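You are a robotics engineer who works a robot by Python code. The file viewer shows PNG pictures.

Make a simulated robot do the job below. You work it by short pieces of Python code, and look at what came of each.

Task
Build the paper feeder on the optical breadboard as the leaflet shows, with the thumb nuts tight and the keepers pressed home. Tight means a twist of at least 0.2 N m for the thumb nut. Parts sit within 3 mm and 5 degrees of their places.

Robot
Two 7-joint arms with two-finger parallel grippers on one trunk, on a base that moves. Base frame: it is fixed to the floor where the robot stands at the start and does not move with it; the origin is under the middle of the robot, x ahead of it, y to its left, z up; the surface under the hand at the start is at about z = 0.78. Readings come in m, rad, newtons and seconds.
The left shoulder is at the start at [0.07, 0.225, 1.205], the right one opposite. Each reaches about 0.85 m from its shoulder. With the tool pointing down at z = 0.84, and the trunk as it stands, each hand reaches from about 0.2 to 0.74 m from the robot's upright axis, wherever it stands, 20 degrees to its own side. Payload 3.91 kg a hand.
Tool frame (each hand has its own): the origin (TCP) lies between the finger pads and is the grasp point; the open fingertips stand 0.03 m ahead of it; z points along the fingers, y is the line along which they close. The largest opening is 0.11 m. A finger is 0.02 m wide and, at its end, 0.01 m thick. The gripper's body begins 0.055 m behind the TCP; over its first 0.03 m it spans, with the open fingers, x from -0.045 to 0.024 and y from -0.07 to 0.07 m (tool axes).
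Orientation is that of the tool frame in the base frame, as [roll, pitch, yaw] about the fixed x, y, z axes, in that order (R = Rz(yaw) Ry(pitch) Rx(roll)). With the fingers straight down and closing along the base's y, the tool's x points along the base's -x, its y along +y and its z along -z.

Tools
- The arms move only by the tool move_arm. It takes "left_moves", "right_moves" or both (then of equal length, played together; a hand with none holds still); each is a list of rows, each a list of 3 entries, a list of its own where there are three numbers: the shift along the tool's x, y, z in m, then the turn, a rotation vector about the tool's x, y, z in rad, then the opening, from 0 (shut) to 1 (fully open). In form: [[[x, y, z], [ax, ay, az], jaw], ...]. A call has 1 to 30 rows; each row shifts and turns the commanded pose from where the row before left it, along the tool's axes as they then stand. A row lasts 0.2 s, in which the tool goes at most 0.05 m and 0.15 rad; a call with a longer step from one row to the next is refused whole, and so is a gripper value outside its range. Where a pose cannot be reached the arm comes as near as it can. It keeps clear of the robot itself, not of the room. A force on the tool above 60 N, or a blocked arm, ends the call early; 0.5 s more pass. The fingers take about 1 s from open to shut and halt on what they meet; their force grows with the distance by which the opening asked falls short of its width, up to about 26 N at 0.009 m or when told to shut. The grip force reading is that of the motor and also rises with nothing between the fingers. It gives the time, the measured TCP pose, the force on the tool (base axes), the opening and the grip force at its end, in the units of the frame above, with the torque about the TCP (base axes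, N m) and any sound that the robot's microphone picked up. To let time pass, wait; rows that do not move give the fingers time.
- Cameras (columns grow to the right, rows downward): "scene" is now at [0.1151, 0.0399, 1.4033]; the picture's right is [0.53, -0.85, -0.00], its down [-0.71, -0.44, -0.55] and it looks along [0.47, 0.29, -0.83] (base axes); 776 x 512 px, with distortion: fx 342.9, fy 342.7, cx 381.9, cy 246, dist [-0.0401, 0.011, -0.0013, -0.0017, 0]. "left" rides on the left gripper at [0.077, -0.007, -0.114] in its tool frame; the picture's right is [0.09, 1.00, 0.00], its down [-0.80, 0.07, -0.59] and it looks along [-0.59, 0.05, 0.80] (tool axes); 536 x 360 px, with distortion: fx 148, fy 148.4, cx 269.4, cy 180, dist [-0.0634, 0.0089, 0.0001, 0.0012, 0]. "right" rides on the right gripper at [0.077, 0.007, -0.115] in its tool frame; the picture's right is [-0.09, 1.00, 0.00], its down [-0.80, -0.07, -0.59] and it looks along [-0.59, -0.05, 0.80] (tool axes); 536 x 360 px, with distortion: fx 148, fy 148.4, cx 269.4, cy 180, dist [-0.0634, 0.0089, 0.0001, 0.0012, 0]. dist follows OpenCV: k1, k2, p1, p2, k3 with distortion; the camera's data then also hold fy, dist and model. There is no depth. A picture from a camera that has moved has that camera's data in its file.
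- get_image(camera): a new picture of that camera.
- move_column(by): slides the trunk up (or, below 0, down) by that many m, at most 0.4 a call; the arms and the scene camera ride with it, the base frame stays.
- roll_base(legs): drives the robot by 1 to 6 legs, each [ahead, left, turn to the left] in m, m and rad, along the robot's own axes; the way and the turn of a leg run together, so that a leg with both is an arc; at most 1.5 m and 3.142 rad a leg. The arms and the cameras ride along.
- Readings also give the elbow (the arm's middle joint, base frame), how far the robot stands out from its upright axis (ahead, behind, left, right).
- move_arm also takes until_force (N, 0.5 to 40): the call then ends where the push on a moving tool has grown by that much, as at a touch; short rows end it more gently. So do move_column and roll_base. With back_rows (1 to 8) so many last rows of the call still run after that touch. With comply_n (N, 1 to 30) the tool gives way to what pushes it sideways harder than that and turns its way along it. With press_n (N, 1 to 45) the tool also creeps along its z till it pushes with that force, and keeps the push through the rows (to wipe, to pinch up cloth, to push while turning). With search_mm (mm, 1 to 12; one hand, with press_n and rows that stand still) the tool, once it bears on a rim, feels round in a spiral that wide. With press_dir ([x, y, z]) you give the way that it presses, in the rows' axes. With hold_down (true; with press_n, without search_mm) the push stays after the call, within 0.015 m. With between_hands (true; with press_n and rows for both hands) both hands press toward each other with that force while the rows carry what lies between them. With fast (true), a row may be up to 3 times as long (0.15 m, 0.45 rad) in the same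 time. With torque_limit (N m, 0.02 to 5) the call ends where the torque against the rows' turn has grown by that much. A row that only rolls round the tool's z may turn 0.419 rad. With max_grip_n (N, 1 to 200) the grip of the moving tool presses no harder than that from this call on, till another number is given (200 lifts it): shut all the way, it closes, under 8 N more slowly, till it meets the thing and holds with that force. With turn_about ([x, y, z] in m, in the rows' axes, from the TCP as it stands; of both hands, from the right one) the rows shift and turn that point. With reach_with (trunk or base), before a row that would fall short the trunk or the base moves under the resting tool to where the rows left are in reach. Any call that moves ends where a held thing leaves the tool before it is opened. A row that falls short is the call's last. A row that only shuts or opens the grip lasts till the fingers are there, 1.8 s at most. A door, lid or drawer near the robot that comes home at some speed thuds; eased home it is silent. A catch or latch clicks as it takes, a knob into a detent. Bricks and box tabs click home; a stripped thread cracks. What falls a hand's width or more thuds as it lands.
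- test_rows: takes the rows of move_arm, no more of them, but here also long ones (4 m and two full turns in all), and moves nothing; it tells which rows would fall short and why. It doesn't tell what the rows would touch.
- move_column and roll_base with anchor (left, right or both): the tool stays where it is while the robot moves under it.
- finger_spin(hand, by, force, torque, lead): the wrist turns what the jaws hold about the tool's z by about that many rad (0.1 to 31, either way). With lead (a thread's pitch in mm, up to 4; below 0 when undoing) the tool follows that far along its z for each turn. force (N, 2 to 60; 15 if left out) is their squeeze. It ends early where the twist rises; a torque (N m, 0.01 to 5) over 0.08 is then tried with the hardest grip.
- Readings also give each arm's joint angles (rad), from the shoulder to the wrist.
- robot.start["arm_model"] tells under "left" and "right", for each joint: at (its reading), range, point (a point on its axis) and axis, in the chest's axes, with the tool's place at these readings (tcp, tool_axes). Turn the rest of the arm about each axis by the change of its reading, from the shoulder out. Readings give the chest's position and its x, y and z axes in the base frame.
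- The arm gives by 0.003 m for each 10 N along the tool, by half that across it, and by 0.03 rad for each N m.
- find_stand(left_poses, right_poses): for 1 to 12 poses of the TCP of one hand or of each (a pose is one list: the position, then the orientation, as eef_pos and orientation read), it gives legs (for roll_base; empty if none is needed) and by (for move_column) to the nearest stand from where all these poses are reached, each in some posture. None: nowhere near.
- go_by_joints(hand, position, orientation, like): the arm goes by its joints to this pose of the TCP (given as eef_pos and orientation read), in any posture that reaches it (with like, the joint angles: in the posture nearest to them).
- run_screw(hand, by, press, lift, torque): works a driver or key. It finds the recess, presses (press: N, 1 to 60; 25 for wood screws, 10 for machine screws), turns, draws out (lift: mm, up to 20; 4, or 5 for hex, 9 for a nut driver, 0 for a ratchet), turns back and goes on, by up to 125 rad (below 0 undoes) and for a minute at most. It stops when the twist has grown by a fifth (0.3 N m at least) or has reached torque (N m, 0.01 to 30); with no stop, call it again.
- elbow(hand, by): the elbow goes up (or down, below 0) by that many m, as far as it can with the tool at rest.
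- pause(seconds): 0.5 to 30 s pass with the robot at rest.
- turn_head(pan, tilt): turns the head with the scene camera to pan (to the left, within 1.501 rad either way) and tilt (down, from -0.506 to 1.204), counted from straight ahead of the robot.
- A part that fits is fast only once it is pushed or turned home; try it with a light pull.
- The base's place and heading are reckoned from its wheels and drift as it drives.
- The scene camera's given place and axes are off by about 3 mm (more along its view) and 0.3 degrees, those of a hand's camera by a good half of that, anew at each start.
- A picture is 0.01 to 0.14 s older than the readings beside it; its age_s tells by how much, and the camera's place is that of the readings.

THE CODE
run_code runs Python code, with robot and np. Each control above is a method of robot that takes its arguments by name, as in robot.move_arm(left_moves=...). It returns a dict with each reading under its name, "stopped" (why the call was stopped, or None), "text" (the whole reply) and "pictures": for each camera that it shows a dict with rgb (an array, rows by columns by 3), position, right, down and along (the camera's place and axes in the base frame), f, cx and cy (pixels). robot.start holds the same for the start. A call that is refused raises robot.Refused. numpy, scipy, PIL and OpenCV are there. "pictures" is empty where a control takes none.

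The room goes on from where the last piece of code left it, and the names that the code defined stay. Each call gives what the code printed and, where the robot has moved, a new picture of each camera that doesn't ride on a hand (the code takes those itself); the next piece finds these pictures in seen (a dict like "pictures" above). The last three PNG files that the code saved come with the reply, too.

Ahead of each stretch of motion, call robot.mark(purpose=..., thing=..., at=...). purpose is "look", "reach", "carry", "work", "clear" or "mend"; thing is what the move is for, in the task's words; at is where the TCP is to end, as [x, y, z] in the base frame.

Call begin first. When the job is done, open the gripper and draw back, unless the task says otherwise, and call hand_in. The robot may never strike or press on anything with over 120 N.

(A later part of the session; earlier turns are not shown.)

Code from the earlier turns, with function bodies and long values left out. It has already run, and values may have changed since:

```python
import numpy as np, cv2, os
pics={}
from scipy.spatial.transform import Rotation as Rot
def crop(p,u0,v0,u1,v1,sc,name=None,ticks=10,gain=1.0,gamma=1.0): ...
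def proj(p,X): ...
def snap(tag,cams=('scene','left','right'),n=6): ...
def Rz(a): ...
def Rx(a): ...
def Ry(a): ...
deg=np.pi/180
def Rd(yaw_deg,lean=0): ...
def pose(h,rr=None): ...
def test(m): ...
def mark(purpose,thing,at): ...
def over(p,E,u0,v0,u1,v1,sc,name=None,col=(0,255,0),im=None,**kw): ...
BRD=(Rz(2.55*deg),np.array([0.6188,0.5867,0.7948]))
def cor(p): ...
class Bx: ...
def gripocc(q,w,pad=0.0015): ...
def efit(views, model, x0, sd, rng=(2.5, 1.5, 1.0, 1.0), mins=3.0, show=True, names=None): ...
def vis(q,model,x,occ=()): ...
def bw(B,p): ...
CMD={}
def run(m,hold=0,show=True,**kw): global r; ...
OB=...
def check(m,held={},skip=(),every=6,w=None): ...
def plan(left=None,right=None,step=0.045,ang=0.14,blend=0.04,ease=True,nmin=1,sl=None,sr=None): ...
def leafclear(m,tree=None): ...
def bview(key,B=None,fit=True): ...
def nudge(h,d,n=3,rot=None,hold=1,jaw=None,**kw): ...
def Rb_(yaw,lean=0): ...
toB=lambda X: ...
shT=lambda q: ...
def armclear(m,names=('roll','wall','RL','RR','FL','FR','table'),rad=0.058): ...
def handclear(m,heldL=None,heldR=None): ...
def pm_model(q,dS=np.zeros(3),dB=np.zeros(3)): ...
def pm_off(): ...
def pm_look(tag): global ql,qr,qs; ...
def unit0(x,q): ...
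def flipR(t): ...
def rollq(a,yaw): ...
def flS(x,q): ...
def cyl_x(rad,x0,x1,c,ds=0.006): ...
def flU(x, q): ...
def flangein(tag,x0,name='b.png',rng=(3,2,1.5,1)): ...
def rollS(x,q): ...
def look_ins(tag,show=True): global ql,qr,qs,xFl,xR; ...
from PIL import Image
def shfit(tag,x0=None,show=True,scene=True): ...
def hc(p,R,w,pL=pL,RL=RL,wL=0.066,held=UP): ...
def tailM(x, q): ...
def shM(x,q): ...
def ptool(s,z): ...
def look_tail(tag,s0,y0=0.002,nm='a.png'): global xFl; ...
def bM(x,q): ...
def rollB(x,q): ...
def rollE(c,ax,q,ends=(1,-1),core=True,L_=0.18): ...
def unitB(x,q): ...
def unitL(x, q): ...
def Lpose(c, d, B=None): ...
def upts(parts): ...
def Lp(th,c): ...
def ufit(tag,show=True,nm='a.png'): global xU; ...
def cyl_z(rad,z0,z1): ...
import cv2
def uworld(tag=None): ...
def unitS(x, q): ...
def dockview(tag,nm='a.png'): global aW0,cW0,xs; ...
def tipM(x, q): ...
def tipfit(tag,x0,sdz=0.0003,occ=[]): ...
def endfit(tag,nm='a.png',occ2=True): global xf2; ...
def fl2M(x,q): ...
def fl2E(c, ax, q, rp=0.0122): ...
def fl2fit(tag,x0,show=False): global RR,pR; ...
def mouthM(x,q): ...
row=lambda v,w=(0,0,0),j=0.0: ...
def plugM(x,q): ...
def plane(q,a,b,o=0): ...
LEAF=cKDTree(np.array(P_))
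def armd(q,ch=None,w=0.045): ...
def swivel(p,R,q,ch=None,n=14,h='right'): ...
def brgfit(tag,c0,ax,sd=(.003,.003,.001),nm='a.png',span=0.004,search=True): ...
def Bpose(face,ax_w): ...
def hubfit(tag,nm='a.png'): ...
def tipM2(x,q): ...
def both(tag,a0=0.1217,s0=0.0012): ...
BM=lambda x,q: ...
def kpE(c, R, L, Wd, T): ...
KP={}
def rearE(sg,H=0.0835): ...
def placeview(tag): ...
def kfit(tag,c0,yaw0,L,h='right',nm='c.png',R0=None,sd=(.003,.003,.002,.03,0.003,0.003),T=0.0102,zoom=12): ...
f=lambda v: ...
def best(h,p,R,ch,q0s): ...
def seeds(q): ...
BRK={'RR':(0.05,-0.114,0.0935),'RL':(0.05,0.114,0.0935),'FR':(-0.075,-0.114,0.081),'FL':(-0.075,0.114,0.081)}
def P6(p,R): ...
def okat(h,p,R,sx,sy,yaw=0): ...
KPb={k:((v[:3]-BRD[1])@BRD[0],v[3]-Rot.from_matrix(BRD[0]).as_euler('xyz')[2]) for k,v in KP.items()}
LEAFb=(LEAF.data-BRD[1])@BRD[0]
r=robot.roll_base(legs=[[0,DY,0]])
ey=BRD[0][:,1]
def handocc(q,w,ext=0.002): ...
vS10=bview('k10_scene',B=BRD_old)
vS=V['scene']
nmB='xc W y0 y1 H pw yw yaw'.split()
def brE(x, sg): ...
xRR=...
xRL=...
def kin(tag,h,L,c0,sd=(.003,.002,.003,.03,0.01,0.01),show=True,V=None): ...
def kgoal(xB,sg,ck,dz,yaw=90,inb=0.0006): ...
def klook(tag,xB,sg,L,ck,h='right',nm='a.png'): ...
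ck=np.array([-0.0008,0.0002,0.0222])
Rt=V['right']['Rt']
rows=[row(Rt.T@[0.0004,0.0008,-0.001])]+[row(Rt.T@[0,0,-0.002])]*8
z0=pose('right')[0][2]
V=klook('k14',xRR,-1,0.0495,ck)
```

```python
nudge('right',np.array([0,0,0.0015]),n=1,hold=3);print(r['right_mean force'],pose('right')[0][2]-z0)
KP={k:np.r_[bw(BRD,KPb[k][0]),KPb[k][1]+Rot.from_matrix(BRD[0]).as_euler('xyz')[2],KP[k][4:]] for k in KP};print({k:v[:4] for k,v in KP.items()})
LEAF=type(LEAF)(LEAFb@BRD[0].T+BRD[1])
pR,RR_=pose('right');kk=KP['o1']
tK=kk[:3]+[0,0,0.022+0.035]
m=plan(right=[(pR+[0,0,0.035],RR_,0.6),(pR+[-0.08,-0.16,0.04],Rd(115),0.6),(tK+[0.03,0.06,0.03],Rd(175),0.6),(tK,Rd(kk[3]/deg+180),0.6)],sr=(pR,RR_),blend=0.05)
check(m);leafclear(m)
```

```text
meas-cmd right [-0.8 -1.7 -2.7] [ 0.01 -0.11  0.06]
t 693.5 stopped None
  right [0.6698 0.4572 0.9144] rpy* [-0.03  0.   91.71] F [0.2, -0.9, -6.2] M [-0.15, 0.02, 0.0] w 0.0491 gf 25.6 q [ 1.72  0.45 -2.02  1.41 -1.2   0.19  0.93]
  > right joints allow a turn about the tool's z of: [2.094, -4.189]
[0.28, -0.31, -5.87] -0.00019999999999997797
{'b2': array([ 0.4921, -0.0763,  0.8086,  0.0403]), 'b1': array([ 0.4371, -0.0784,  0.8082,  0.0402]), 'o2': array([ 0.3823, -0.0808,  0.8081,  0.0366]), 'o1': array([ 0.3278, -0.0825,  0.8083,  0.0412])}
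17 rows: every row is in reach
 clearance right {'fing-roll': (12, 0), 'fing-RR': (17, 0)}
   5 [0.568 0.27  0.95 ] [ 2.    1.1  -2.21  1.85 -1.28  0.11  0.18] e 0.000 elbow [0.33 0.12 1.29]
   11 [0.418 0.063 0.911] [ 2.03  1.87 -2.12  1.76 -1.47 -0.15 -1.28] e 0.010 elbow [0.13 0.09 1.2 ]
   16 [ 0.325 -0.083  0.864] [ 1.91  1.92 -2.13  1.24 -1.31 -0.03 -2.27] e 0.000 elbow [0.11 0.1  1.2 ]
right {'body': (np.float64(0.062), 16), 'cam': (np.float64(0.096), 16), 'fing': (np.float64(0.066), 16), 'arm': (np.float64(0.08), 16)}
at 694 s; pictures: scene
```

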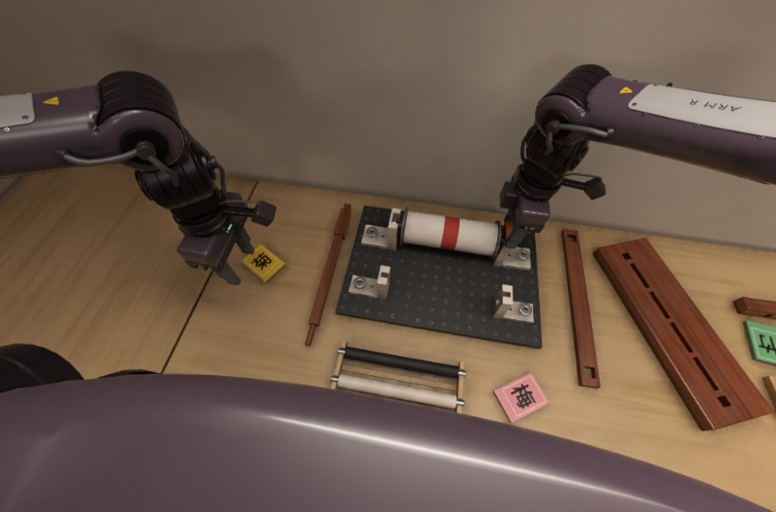

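```python
def tpose(h,wps):
    m=plan(**{h:wps},**{'sl' if h=='left' else 'sr':pose(h)});test(m);return m
for nm_,v in BRK.items():
    print(nm_);tpose('right',[(pR+[0,0,0.045],RR_,0.6),(bw(BRD,np.array(v)+[0,0,0.065]),Rb_(90),0.6),(bw(BRD,np.array(v)+[0,0,0.017]),Rb_(90),0.6)])
for k in('b1','b2','o1'):
    kk=KP[k];print(k);tK=kk[:3]+[0,0,0.022+0.03]
    tpose('right',[(pR+[0,0,0.035],RR_,0.6),(tK+[0.02,0.06,0.03],Rd(10),0.6),(tK,Rd(kk[3]/deg),0.6),(tK-[0,0,0.033],Rd(kk[3]/deg),0.6)])
m=plan(right=[(pR+[0,0,0.035],RR_,0.6),(pR+[-0.07,-0.13,0.035],Rd(75),0.6),(tK+[0.035,0.06,0.02],Rd(8),0.58),(tK,Rd(kk[3]/deg),0.56)],sr=(pR,RR_),blend=0.05)
check(m);leafclear(m)
```

```text
RR
3 rows: every row is in reach
RL
9 rows: every row is in reach
FR
6 rows: every row is in reach
FL
9 rows: every row is in reach
b1
16 rows: every row is in reach
b2
16 rows: every row is in reach
o1
17 rows: every row is in reach
17 rows: every row is in reach
 clearance right {'fing-roll': (12, 0), 'fing-RR': (17, 0)}
   5 [0.563 0.275 0.94 ] [ 1.87  1.14 -2.07  1.86 -1.31  0.05  1.13] e 0.000 elbow [0.33 0.12 1.28]
   11 [0.42  0.065 0.897] [ 1.92  1.84 -2.09  1.75 -1.4  -0.12  1.07] e 0.000 elbow [0.14 0.09 1.21]
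   16 [ 0.325 -0.083  0.859] [ 1.9   1.92 -2.14  1.24 -1.28 -0.01  0.88] e 0.000 elbow [0.12 0.1  1.2 ]
right {'body': (np.float64(0.061), 16), 'cam': (np.float64(0.142), 16), 'fing': (np.float64(0.068), 16), 'arm': (np.float64(0.079), 16)}
at 694 s; pictures: scene
```

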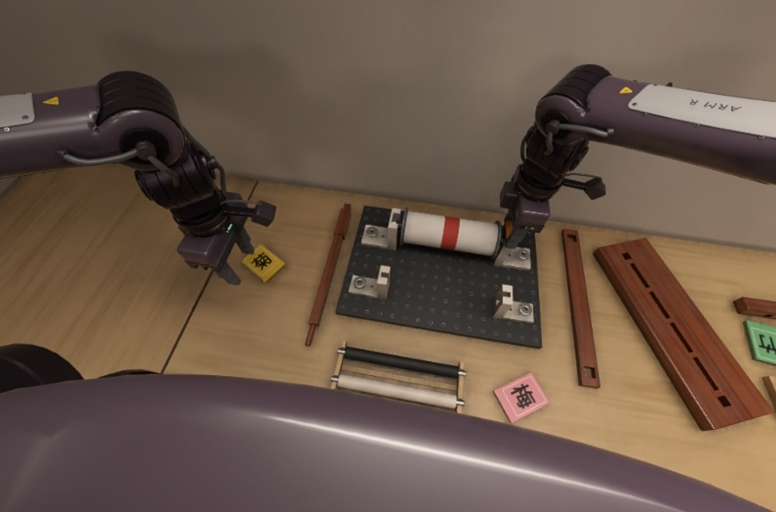

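```python
kk=KP['o1'];tK=kk[:3]+[0,0,0.022+0.025];pC,RC_=CMD['right']
mark('clear','orange keeper',pC+[0,0,0.035]);run({'right_moves':[row([0,0,0],j=0.6)]},show=False)
m=plan(right=[(pC+[0,0,0.04],RC_,0.6),(pC+[-0.07,-0.13,0.035],Rd(75),0.6),(tK+[0.035,0.06,0.025],Rd(8),0.58),(tK,Rd(kk[3]/deg),0.56)],blend=0.04)
mark('reach','orange keeper',tK);run(m,hold=1)
snap('k15',('right','scene'))
def kworld(tag,keys,L=None,nm='a.png',box_=(215,75,330,195)):
    q=cor(pics[tag+'_right']);oc=gripocc(q,r['right_grip_width'],0.002);out={};E=[]
    for k in keys:
        R0=Rz(np.pi/2+KP[k][3]);M=lambda x,q,k=k:kpE(x[:3],R0@Rz(x[3]),KP[k][4],0.0174,0.0102)
        x=efit([(q,oc)],M,np.r_[KP[k][:3],0],[.004,.004,.0008,.02],names='x y z yaw'.split(),rng=(3,2,1.5,1),mins=2);out[k]=x;E+=vis(q,M,x,oc)
        print(k,'in tool',np.round(q['Rt'].T@(x[:3]-q['tcp'])*1000,1),'world',x[:3],'prior',KP[k][:3],'yaw',(KP[k][3]+x[3])/deg)
    over(q,E,*box_,10,gamma=0.9,name=nm);return q,out
q,o=kworld('k15',['o1','b1'])
Image.fromarray(pics['k15_right']['rgb']).resize((1072,720),Image.LANCZOS).save('b.png')
qs=bview('k15_scene');u,v=proj(qs,np.array([0.05,-0.114,0.08]))[0];over(qs,vis(qs,lambda x,q:kpE(np.array([0.0499,-0.1137,0.093]),Rz(0.008),0.0495,0.0174,0.0102),0),u-35,v-25,u+35,v+35,14,gamma=0.8,name='c.png');
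```

```text
meas-cmd right [-3.4  1.9 -3.6] [-0.03 -0.17  0.08]
t 700.0 stopped None
  right [ 0.3244 -0.0806  0.8517] rpy* [-0.03 -0.17  2.44] F [0.2, 0.0, 0.7] M [-0.03, -0.05, -0.02] w 0.0621 gf 0.0 q [ 1.62  1.86 -2.06  1.28 -1.13  0.11  0.97]
  > right joints allow a turn about the tool's z of: [2.269, -4.189]
pts [87] rms 0.2
  x=326.60(0.25) y=-82.83(0.11) z=807.90(0.47) yaw=3.84(5.55)
o1 in tool [-1.2 -3.3 42.7] world [ 0.3266 -0.0828  0.8079] prior [ 0.3278 -0.0825  0.8083] yaw 2.5808216332482647
pts [0] rms 0.0
  x=437.15(4.00) y=-78.44(4.00) z=808.17(0.80) yaw=0.00(20.00)
b1 in tool [-111.9   -3.9   43.1] world [ 0.4371 -0.0784  0.8082] prior [ 0.4371 -0.0784  0.8082] yaw 2.302194870095383
holes 77 rms 0.10 board [0.6184 0.5706 0.7978] rpy [ 0.06 -0.13  1.18]
at 700 s; pictures: scene, a.png, b.png, c.png
```

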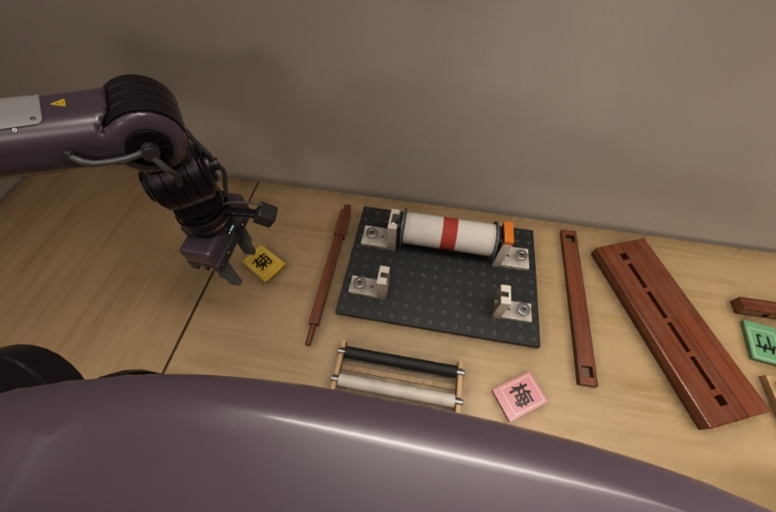

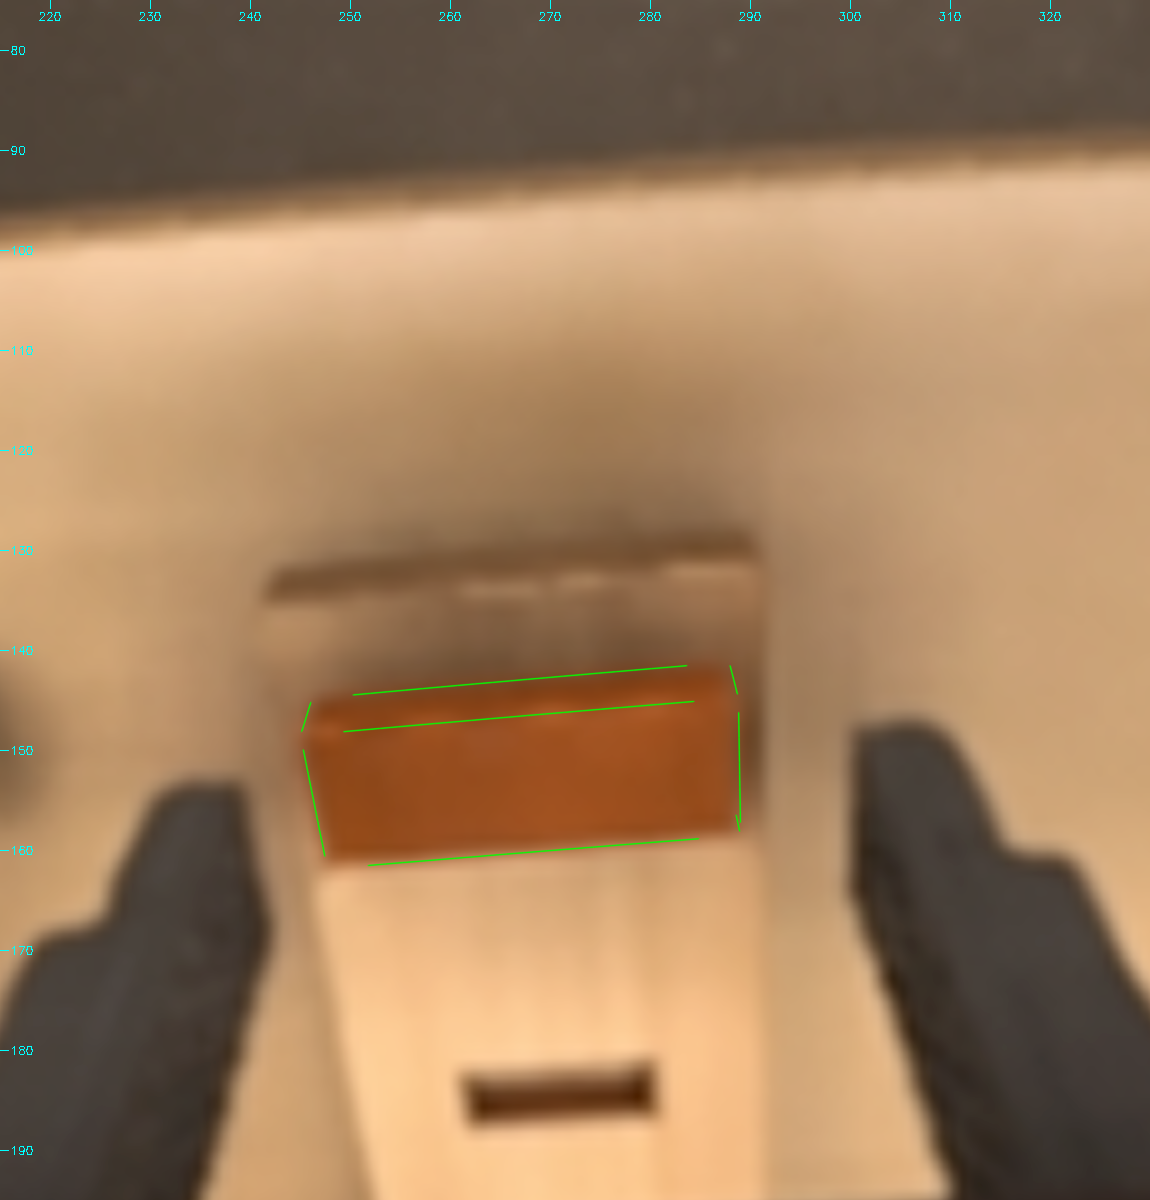

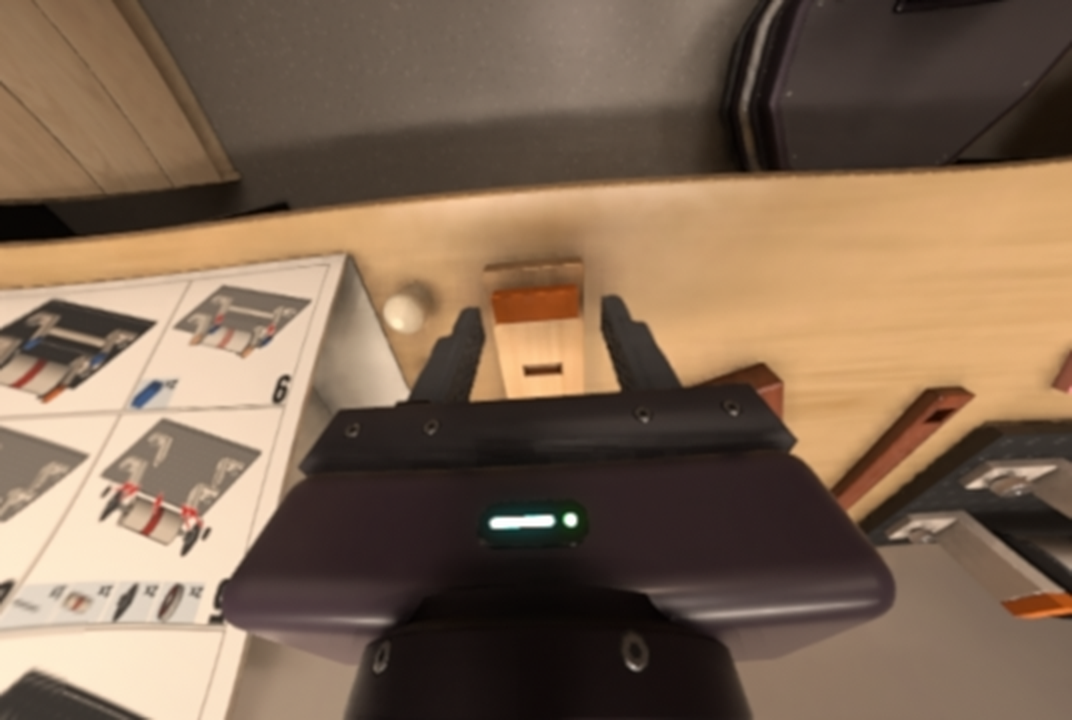

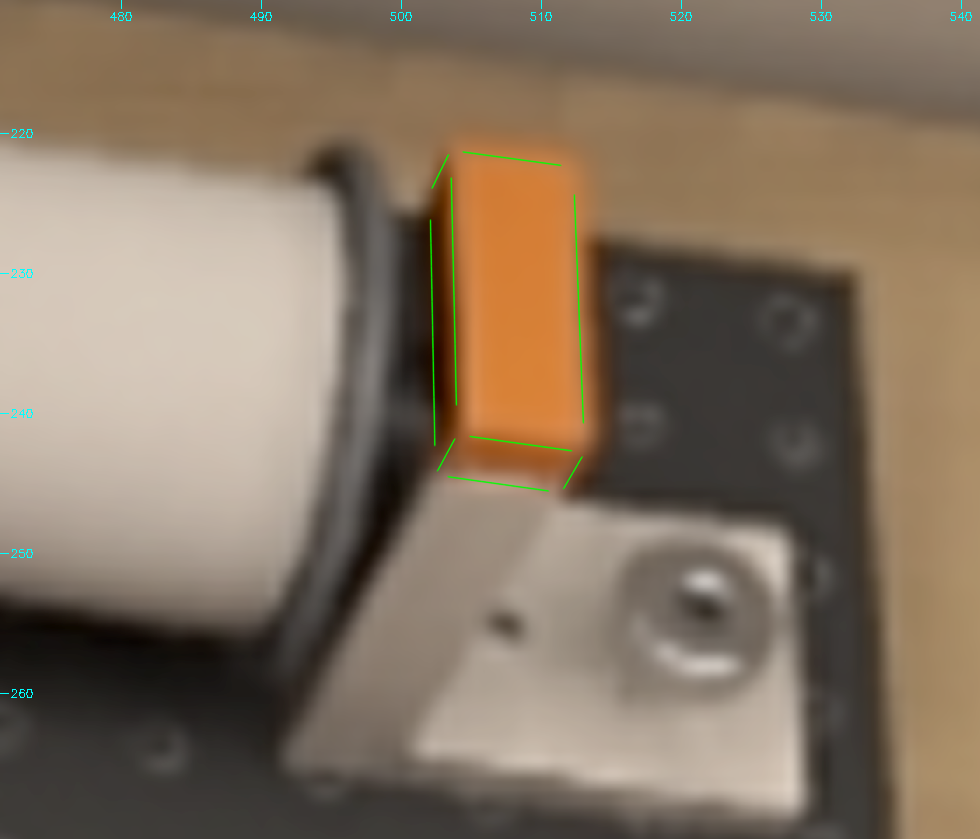

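```python
vS15=qs
def seatM(x,q,sg=-1,xB=None,L=0.0495):
    xB=xRR if xB is None else xB
    return kpE(x[:3],Rz(x[3])@Rx(x[4])@Ry(x[5]),x[6],x[7],x[8])
x=efit([(vS15,OB['roll'])],seatM,[0.0499,-0.1137,0.094,0.008,0,0,0.0495,0.0174,0.0102],[0.0002,.002,.003,.02,0,0,.001,.001,.002],names='x y z yaw rx ry L W T'.split(),rng=(1.5,1.2,1,1))
xb=efit([(vS15,OB['roll']+seatM(x,0)[1])],lambda x,q:brE(x,-1),xRR,[.002,0,.002,.002,0,0,0,0],names=nmB,rng=(1.5,1,1))
def lum(q):
    p=dict(q);g=cv2.cvtColor(q['rgb'],cv2.COLOR_RGB2GRAY);p['rgb']=np.dstack([g]*3);p.pop('cf',None);return p
ql=lum(vS15)
x2=efit([(ql,OB['roll'])],seatM,x,[0.0002,.002,.003,.02,0,0,.001,.001,.002],names='x y z yaw rx ry L W T'.split(),rng=(1.5,1.2,1,1))
u,v=proj(qs,np.array([0.05,-0.114,0.08]))[0]
over(ql,vis(ql,seatM,x2)+vis(ql,lambda x,q:brE(x,-1),xRR,seatM(x2,0)[1]+OB['roll']),u-25,v-22,u+25,v+35,18,gamma=0.8,name='a.png')
crop(pics['k15_right'],470,245,536,325,13,gamma=0.8,name='b.png');
v14=V['right'];over(lum(v14),[],235,135,305,175,18,gamma=0.7,name='c.png');
```

```text
pts [83] rms 0.12
  x=49.90(0.20) y=-113.88(0.17) z=94.57(0.38) yaw=12.95(7.66) L=49.86(0.40) W=18.15(0.23) T=9.58(0.60)
pts [56] rms 0.18
  xc=51.52(0.35) y0=105.10(0.20) y1=122.99(0.26)
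pts [83] rms 0.12
  x=49.90(0.20) y=-113.90(0.17) z=94.54(0.40) yaw=13.30(7.84) L=49.89(0.42) W=18.20(0.23) T=9.57(0.60)
at 700 s; pictures: a.png, b.png, c.png
```

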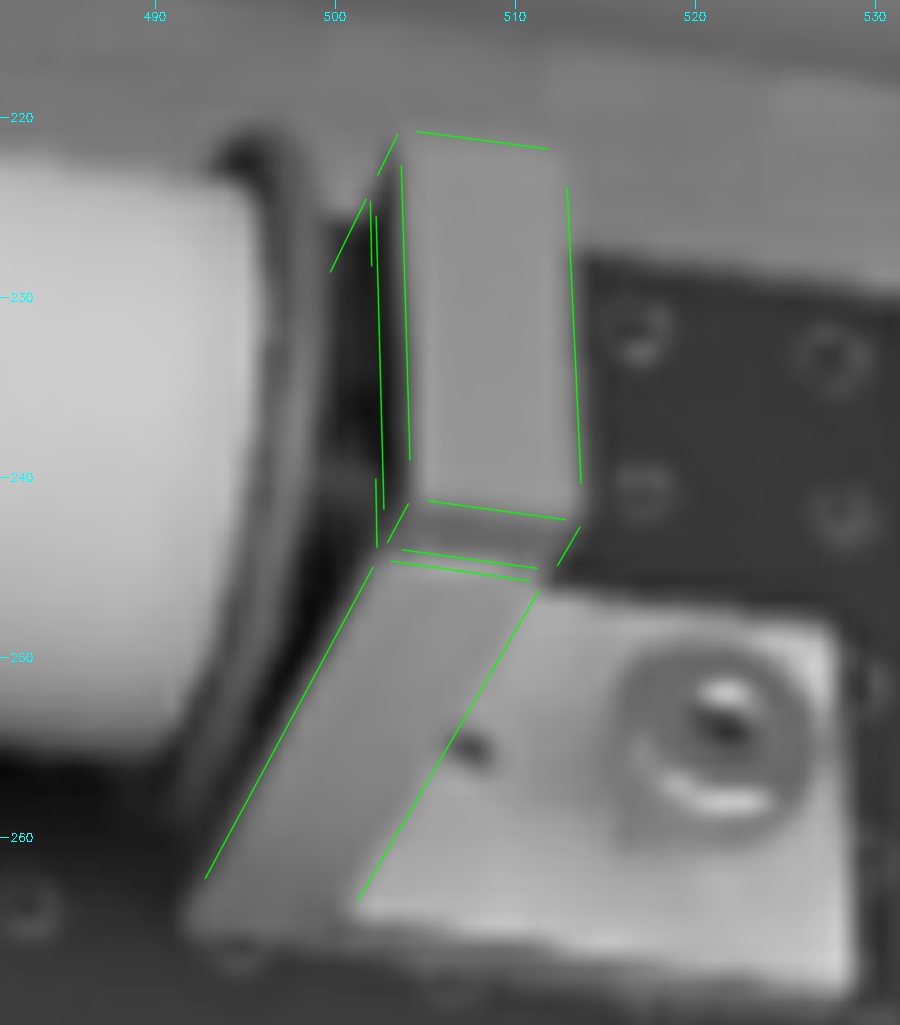

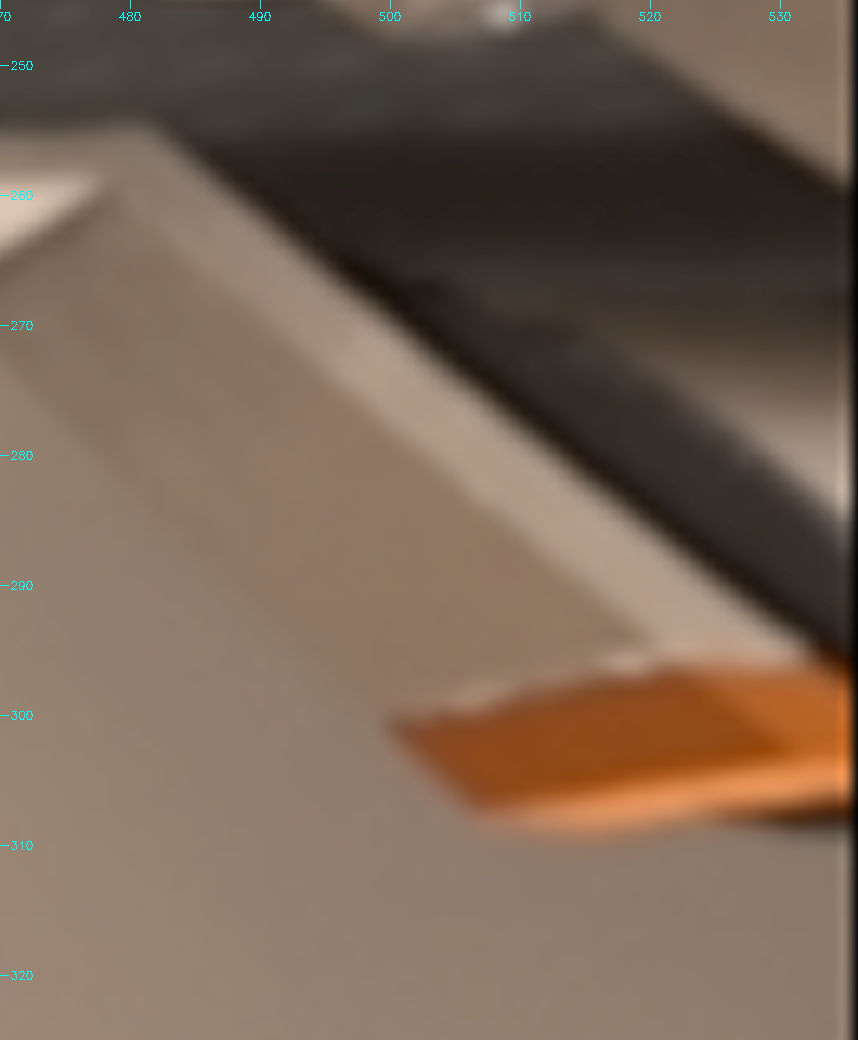

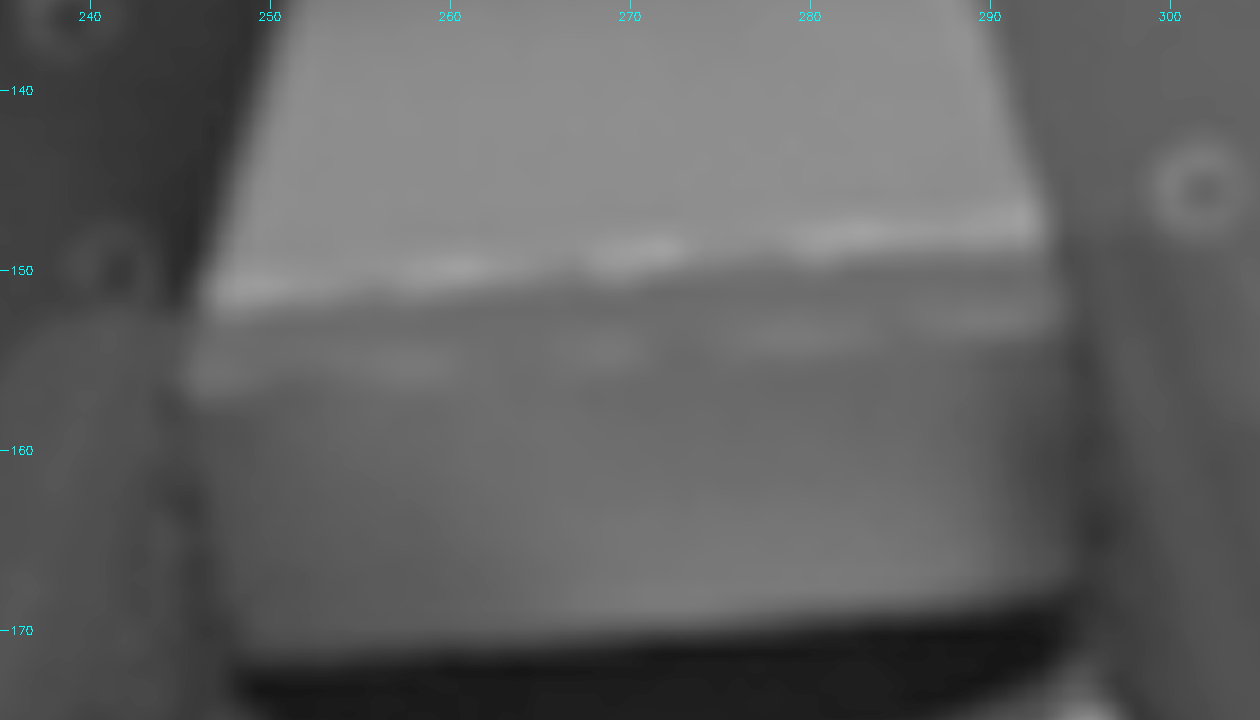

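```python
ct=q['Rt'].T@(o['o1'][:3]-q['tcp']);d=ct-[0,0.0002,0.0222];print(d)
mark('reach','orange keeper',o['o1'][:3]+[0,0,0.022])
rows=[row([d[0]*0.6,d[1]*0.6,0.004],[0,0,-0.002],0.53),row([d[0]*0.4,d[1]*0.4,0.005],j=0.51)]+[row([0,0,(d[2]-0.009)/3],j=0.51)]*3
run({'right_moves':rows},until_force=4)
snap('k16',('right',));c,Rk=kfit('k16',[0,0.0002,0.0222],0.04,0.0495,nm='a.png',sd=(.003,.003,.0005,.03,0.003,0.003),R0=np.array([[0,1,0],[1,0,0],[0,0,-1.]]).T);print(c)
```

```text
[-0.0012 -0.0035  0.0205]
  meas-cmd right [-1.2  0.5 -1.8] [ 0.09  0.   -0.09]
t 701.4 stopped None
  right [ 0.328  -0.0854  0.8329] rpy* [0.09 0.   2.38] F [-0.2, -0.1, -0.1] M [0.0, -0.02, 0.01] w 0.0565 gf 0.1 q [ 1.67  1.81 -2.19  1.22 -1.06  0.15  0.98]
  > right joints allow a turn about the tool's z of: [2.269, -4.189]
pts [83] rms 0.22
  x=1.67(0.22) y=1.15(0.11) z=22.02(0.37) yaw=0.43(5.60) roll=-1.07(2.97) tilt=-0.17(2.99)
[0.0017 0.0011 0.022 ]
at 701 s; pictures: scene, a.png
```

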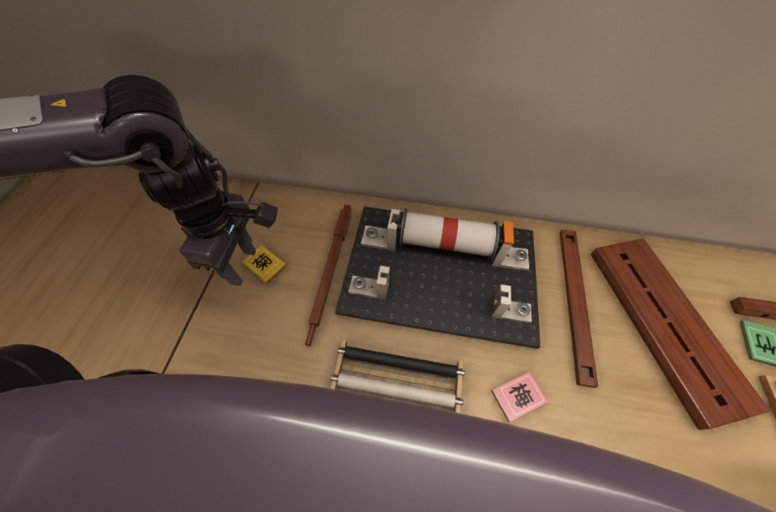

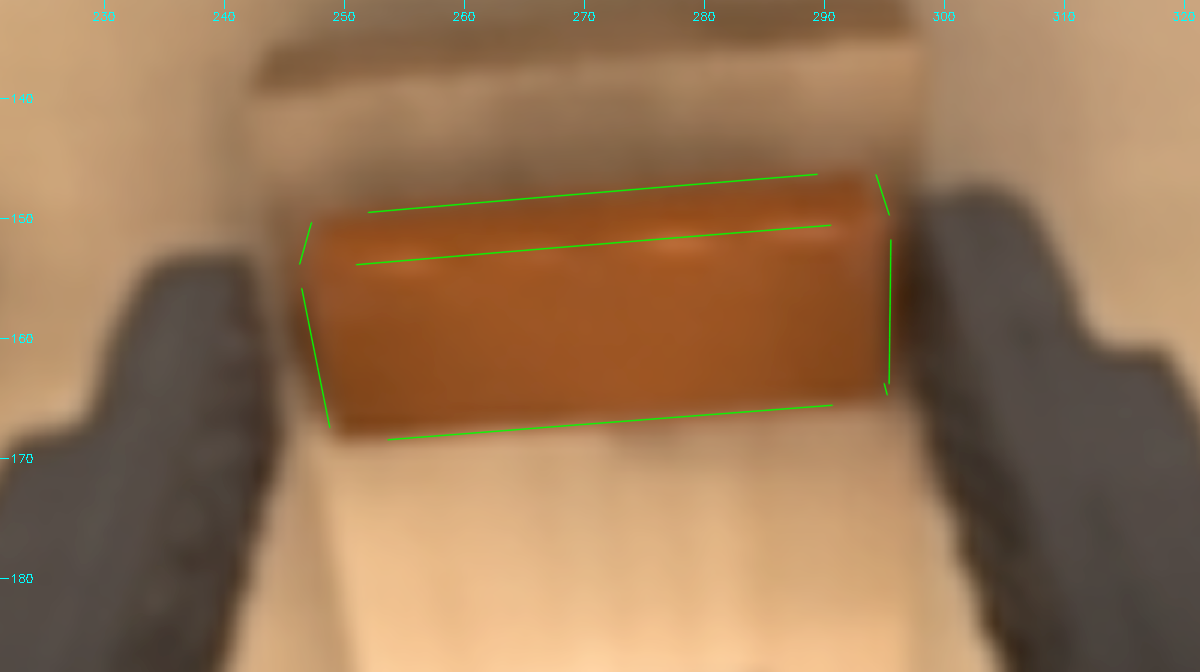

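```python
RK0=np.array([[0,1,0],[1,0,0],[0,0,-1.]]).T
for t,c0 in(('k7',[0.0009,0.0013,0.0156]),('k16',[0.0017,0.001,0.022])):
    c,Rk=kfit(t,c0,0.04,0.0495,nm=None,sd=(.01,.003,.01,.03,0.003,0.003),R0=RK0);print(t,c,pics[t+'_right']['read']['right_eef_pos'])
```

```text
pts [81] rms 0.15
  x=2.28(0.27) y=2.03(0.12) z=13.03(0.47) yaw=11.52(5.05) roll=0.37(2.91) tilt=-0.08(2.99)
k7 [0.0023 0.002  0.013 ] [0.3866, -0.0753, 0.8263]
pts [81] rms 0.16
  x=3.74(0.24) y=0.48(0.09) z=18.33(0.42) yaw=-3.36(5.24) roll=-1.14(2.95) tilt=-0.04(2.99)
k16 [0.0037 0.0005 0.0183] [0.328, -0.0854, 0.8329]
at 701 s; pictures: none, as the robot has not moved
```

```python
run({'right_moves':[row([0,0,0.003],j=0.51),row([0,0,0],j=0.51),row([0,0,0],j=0.0)]})
snap('k17',('right',));c,Rk=kfit('k17',[0,0.0002,0.0222],0.04,0.0495,nm='a.png',sd=(.003,.003,.0003,.03,0.003,0.003),R0=RK0);print(c)
pC,RC_=CMD['right'];ck=np.array([-0.0005,0.0002,0.0222])
pg,Rg=kgoal(xRL,1,ck,0.040,yaw=90);tR=bw(BRD,pg)
m=plan(right=[(pC+[0,0,0.035],RC_,0),(pC+[0.03,0.07,0.075],Rd(10),0),(bw(BRD,[-0.06,-0.2,0.165]),Rd(55),0),(bw(BRD,[0.025,0.0,0.168]),Rd(80),0),(tR,BRD[0]@Rg,0)],blend=0.03)
KH=np.array([[x,y,z] for x in(-.009,.009) for y in(-.025,0,.025) for z in(0.022,0.033)]+[[x,y,0.044] for x in(-.005,.005) for y in(-.013,.013)])
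OB['kRR']=[Bx(0.025,0.075,-0.123,-0.105,0.083,0.0945)]
check(m,held={'right':KH});print([np.round(a[0],3) for a in m['right_moves'][:4]])
```

```text
meas-cmd right [-0.9 -0.8 -3.6] [ 0.26  0.07 -0.04]
t 703.2 stopped None
  right [ 0.3283 -0.0867  0.8281] rpy* [0.26 0.06 2.44] F [-0.3, 0.6, -0.9] M [0.01, -0.01, -0.04] w 0.0489 gf 26.2 q [ 1.67  1.79 -2.22  1.21 -1.05  0.17  0.99]
  > right joints allow a turn about the tool's z of: [2.269, -4.189]
pts [39] rms 0.26
  x=-1.65(0.21) y=0.22(3.00) z=22.05(0.30) yaw=13.07(6.68) roll=-0.14(2.99) tilt=0.05(2.99)
[-0.0017  0.0002  0.022 ]
22 rows: every row is in reach
 clearance right {'held-roll': (15, 20), 'held-table': (18, 0)}
   5 [0.411 0.089 0.919] [ 1.72  1.85 -1.89  1.88 -1.41 -0.09  1.21] e 0.000 elbow [0.13 0.09 1.23]
   11 [0.53  0.315 0.954] [ 1.74  1.15 -1.87  2.01 -1.41  0.    1.57] e 0.000 elbow [0.33 0.12 1.26]
   17 [0.631 0.551 0.966] [ 1.71  0.3  -1.83  1.46 -1.37  0.15  1.37] e 0.000 elbow [0.48 0.31 1.28]
   21 [0.662 0.685 0.955] [ 1.67 -0.22 -1.92  0.86 -1.34  0.32  1.07] e 0.000 elbow [0.48 0.46 1.27]
[array([-0.   ,  0.   , -0.024]), array([-0.013,  0.027, -0.027]), array([-0.019,  0.034, -0.019]), array([-0.024,  0.034, -0.01 ])]
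at 703 s; pictures: scene, a.png
```

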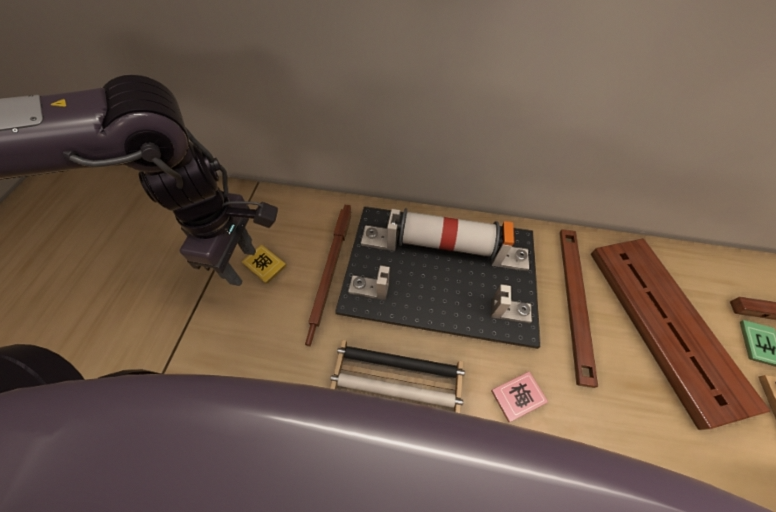

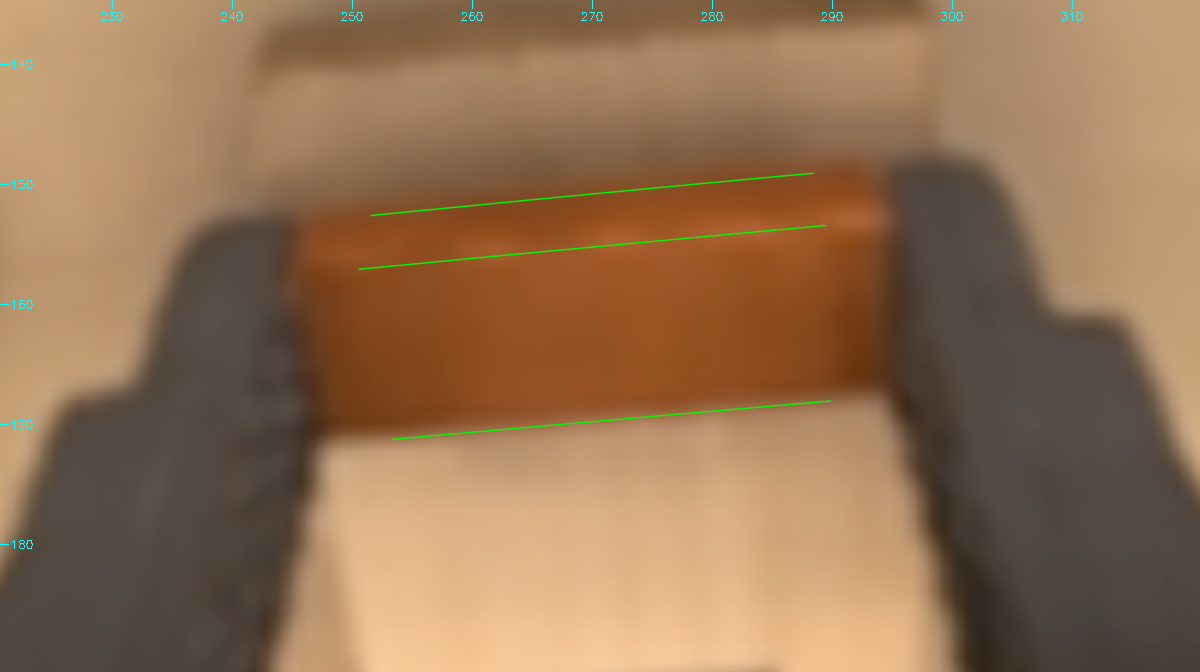

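```python
pg,Rg=kgoal(xRL,1,ck,0.040,yaw=90);tR=bw(BRD,pg)
m=plan(right=[(pC+[0,0,0.045],RC_,0),(pC+[0.03,0.07,0.08],Rd(10),0),(bw(BRD,[-0.06,-0.2,0.165]),Rd(55),0),(bw(BRD,[0.035,0.04,0.176]),Rd(85),0),(tR,BRD[0]@Rg,0)],blend=0.025,sr=(pC+[0,0,0.01],RC_))
m['right_moves']=[row(RC_.T@[0,0,0.01])]+m['right_moves'];check(m,held={'right':KH},every=30)
mark('carry','orange keeper',tR);run(m,hold=1)
V=klook('k18',xRL,1,0.0495,ck)
Image.fromarray(pics['k18_right']['rgb']).resize((1072,720),Image.LANCZOS).save('c.png')
```

```text
23 rows: every row is in reach
 clearance right {'held-table': (11, 0), 'held-roll': (17, 22)}
   22 [0.662 0.685 0.955] [ 1.67 -0.22 -1.92  0.86 -1.34  0.31  1.07] e 0.000 elbow [0.48 0.46 1.27]
  meas-cmd right [-1.5 -1.  -2.8] [ 0.46 -0.14 -0.25]
t 709.2 stopped None
  right [0.6641 0.6848 0.9506] rpy* [-0.15 -0.46 91.36] F [0.0, -0.1, -1.0] M [0.01, -0.01, 0.0] w 0.0489 gf 25.6 q [ 1.74 -0.2  -2.04  0.97 -1.22  0.42  1.18]
  > right joints allow a turn about the tool's z of: [1.92, -2.094]
holes 39 rms 0.11 board [0.6174 0.5726 0.7969] rpy [ 0.15 -0.02  1.14]
holes 77 rms 0.10 board [0.6181 0.5706 0.798 ] rpy [ 0.06 -0.08  1.19]
keeper top (board) [ 49.5 112.7 130.4] err [-0.2 -1.6 37.5] yaw err -0.17 z axis [ 0.0004  0.006  -1.    ]
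at 709 s; pictures: scene, a.png, b.png, c.png
```

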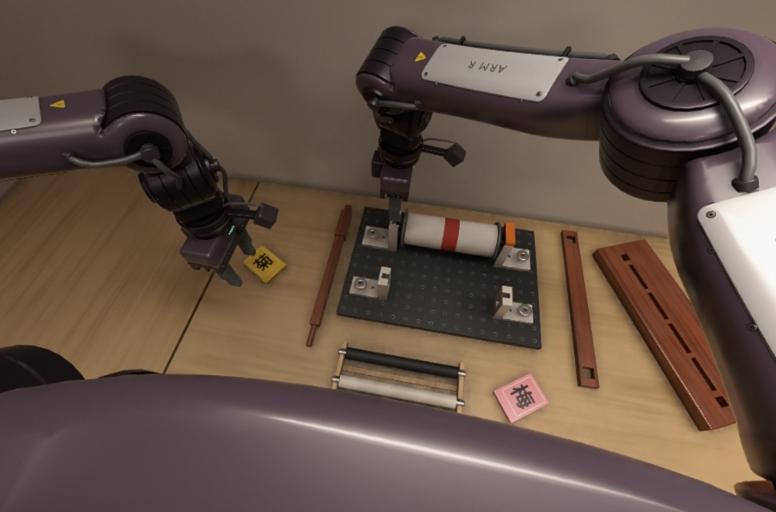

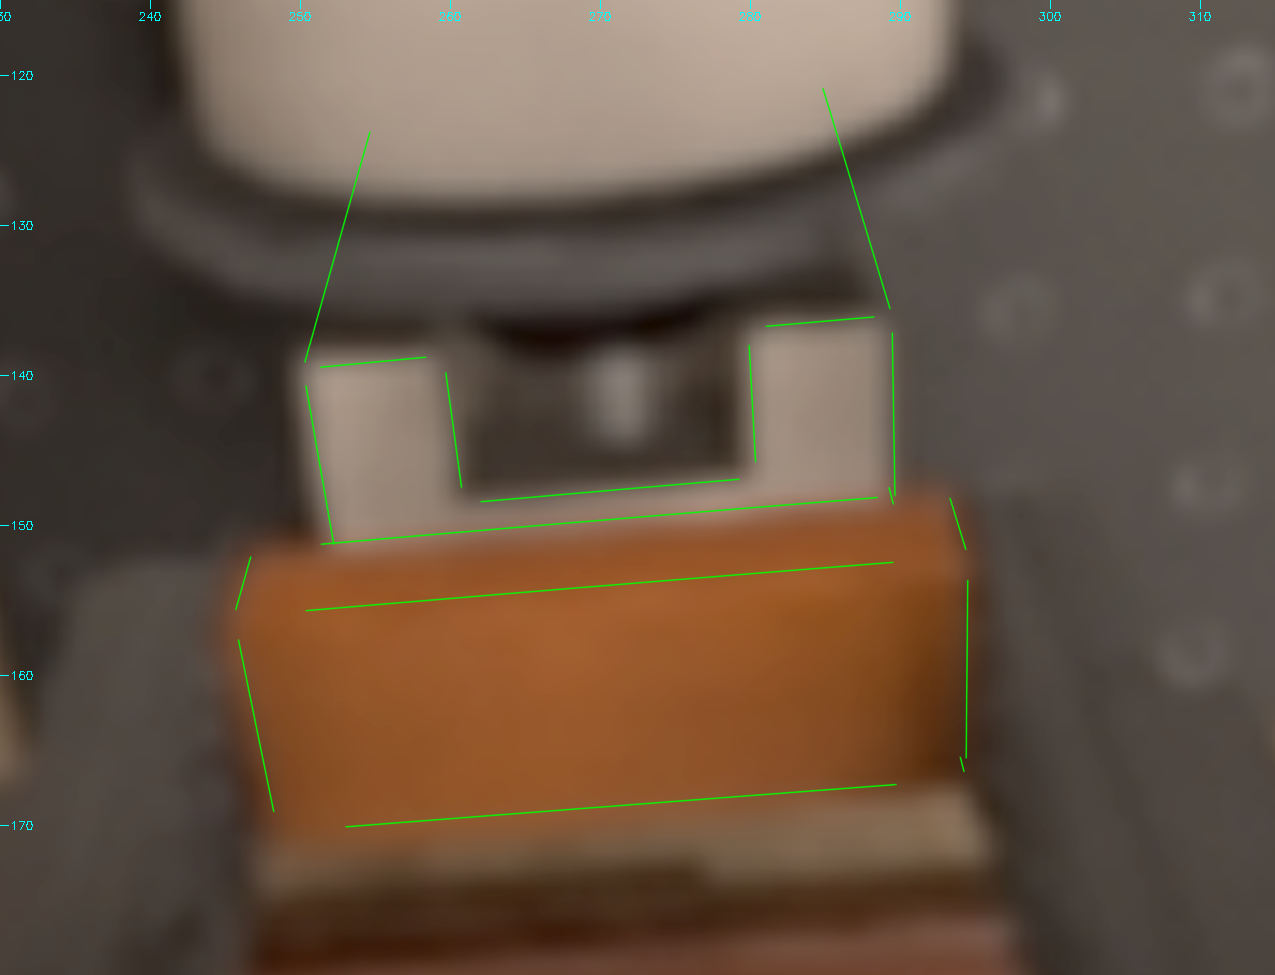

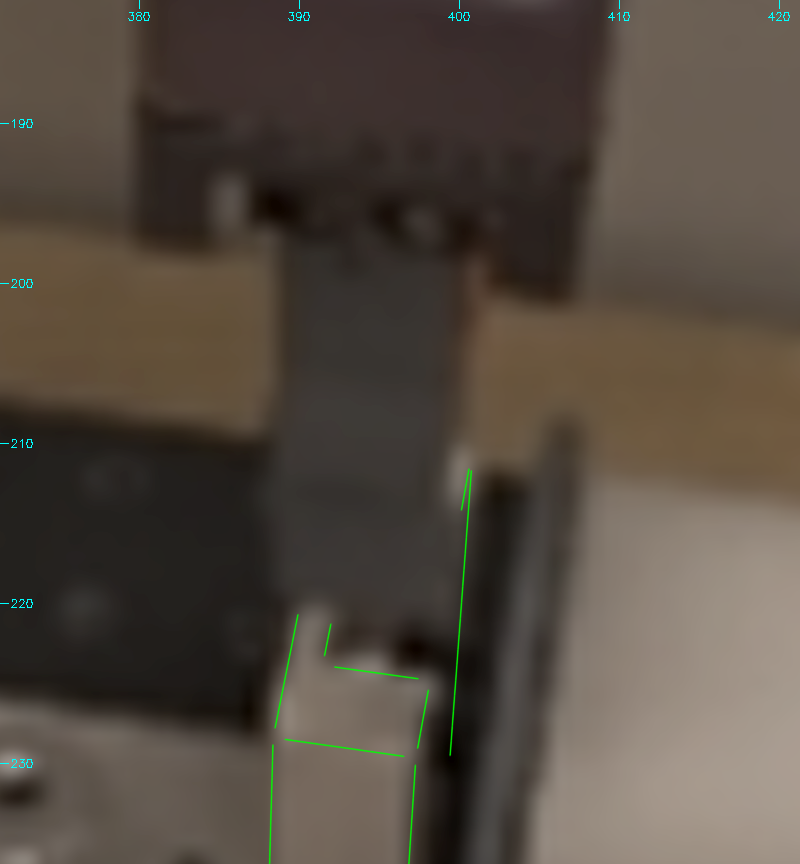

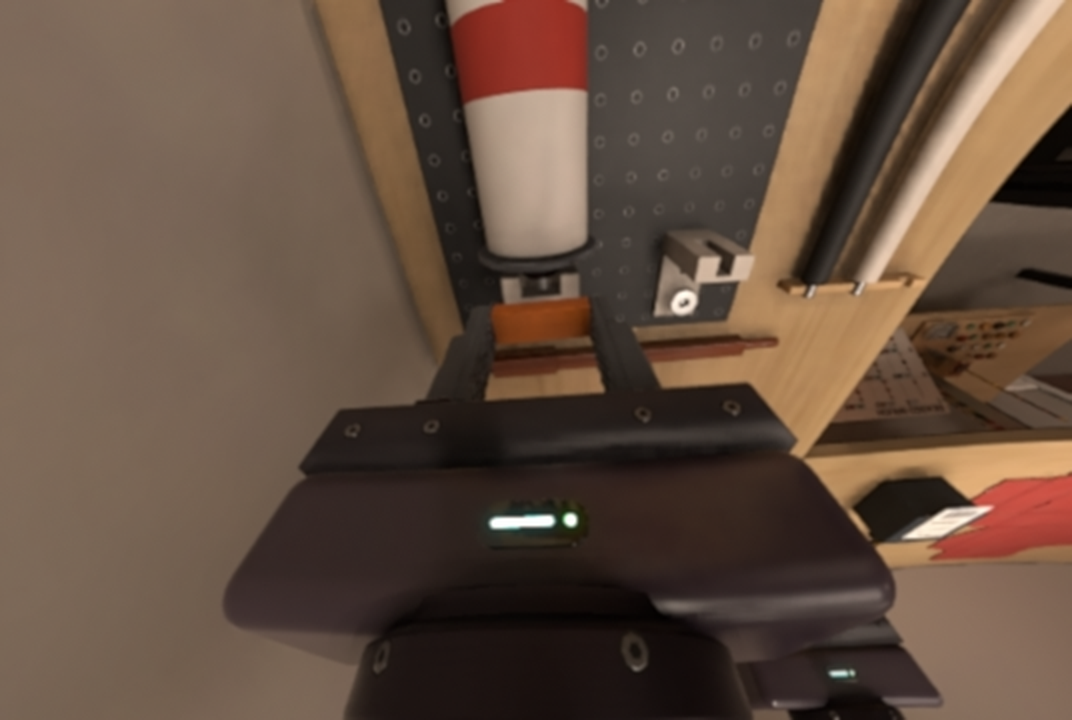

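```python
vR18=V['right'];o18=handocc(vR18,0.049)+[Bx(-.011,.011,-.026,.026,0.018,0.044).mv(vR18['Rt'],vR18['tcp'])]
xRL=efit([(vR18,o18+OB['roll']),(vS10,OB['roll']),(vS,OB['roll']),(vS15,OB['roll'])],lambda x,q:brE(x,1),xRL,[.002,.0005,.002,.002,.002,.0005,.002,.02],names=nmB,rng=(1.5,1.2,1,1))
ck=np.array([-0.001,0.0001,0.0222]);xRL_=xRL.copy();xRL_[4]=0.083
pg,Rg=kgoal(xRL_,1,ck,0.0145,inb=0.0005);print(pg,vR18['tcp'])
m=plan(right=[(pg,Rg,0.0)],sr=vR18,step=0.012);test(m)
mark('carry','orange keeper',bw(BRD,pg));run(m,hold=1)
V=klook('k19',xRL_,1,0.0495,ck)
```

```text
pts [30, 77, 120, 120] rms 0.19
  xc=50.21(0.10) W=50.20(0.19) y0=105.25(0.09) y1=123.44(0.10) H=82.31(0.17) pw=25.96(0.23) yw=119.11(0.16) yaw=3.60(3.08)
[0.0503 0.1128 0.1299] [0.0497 0.1121 0.1526]
2 rows: every row is in reach
  meas-cmd right [-0.6 -1.5 -0.1] [ 0.24 -0.23 -0.24]
t 709.9 stopped None
  right [0.6656 0.685  0.9305] rpy* [-0.21  0.11 91.31] F [0.9, -0.2, -0.1] M [-0.02, 0.02, 0.02] w 0.0489 gf 25.9 q [ 1.7  -0.22 -2.07  0.93 -1.2   0.4   1.17]
  > right joints allow a turn about the tool's z of: [2.094, -1.92]
holes 37 rms 0.11 board [0.6174 0.5716 0.7973] rpy [ 0.29 -0.08  1.27]
holes 77 rms 0.11 board [0.6182 0.5707 0.798 ] rpy [ 0.04 -0.07  1.19]
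keeper top (board) [ 50.9 114.6 108.9] err [ 0.7  0.3 15.7] yaw err 0.06 z axis [ 0.0012 -0.0052 -1.    ]
at 710 s; pictures: scene, a.png, b.png
```

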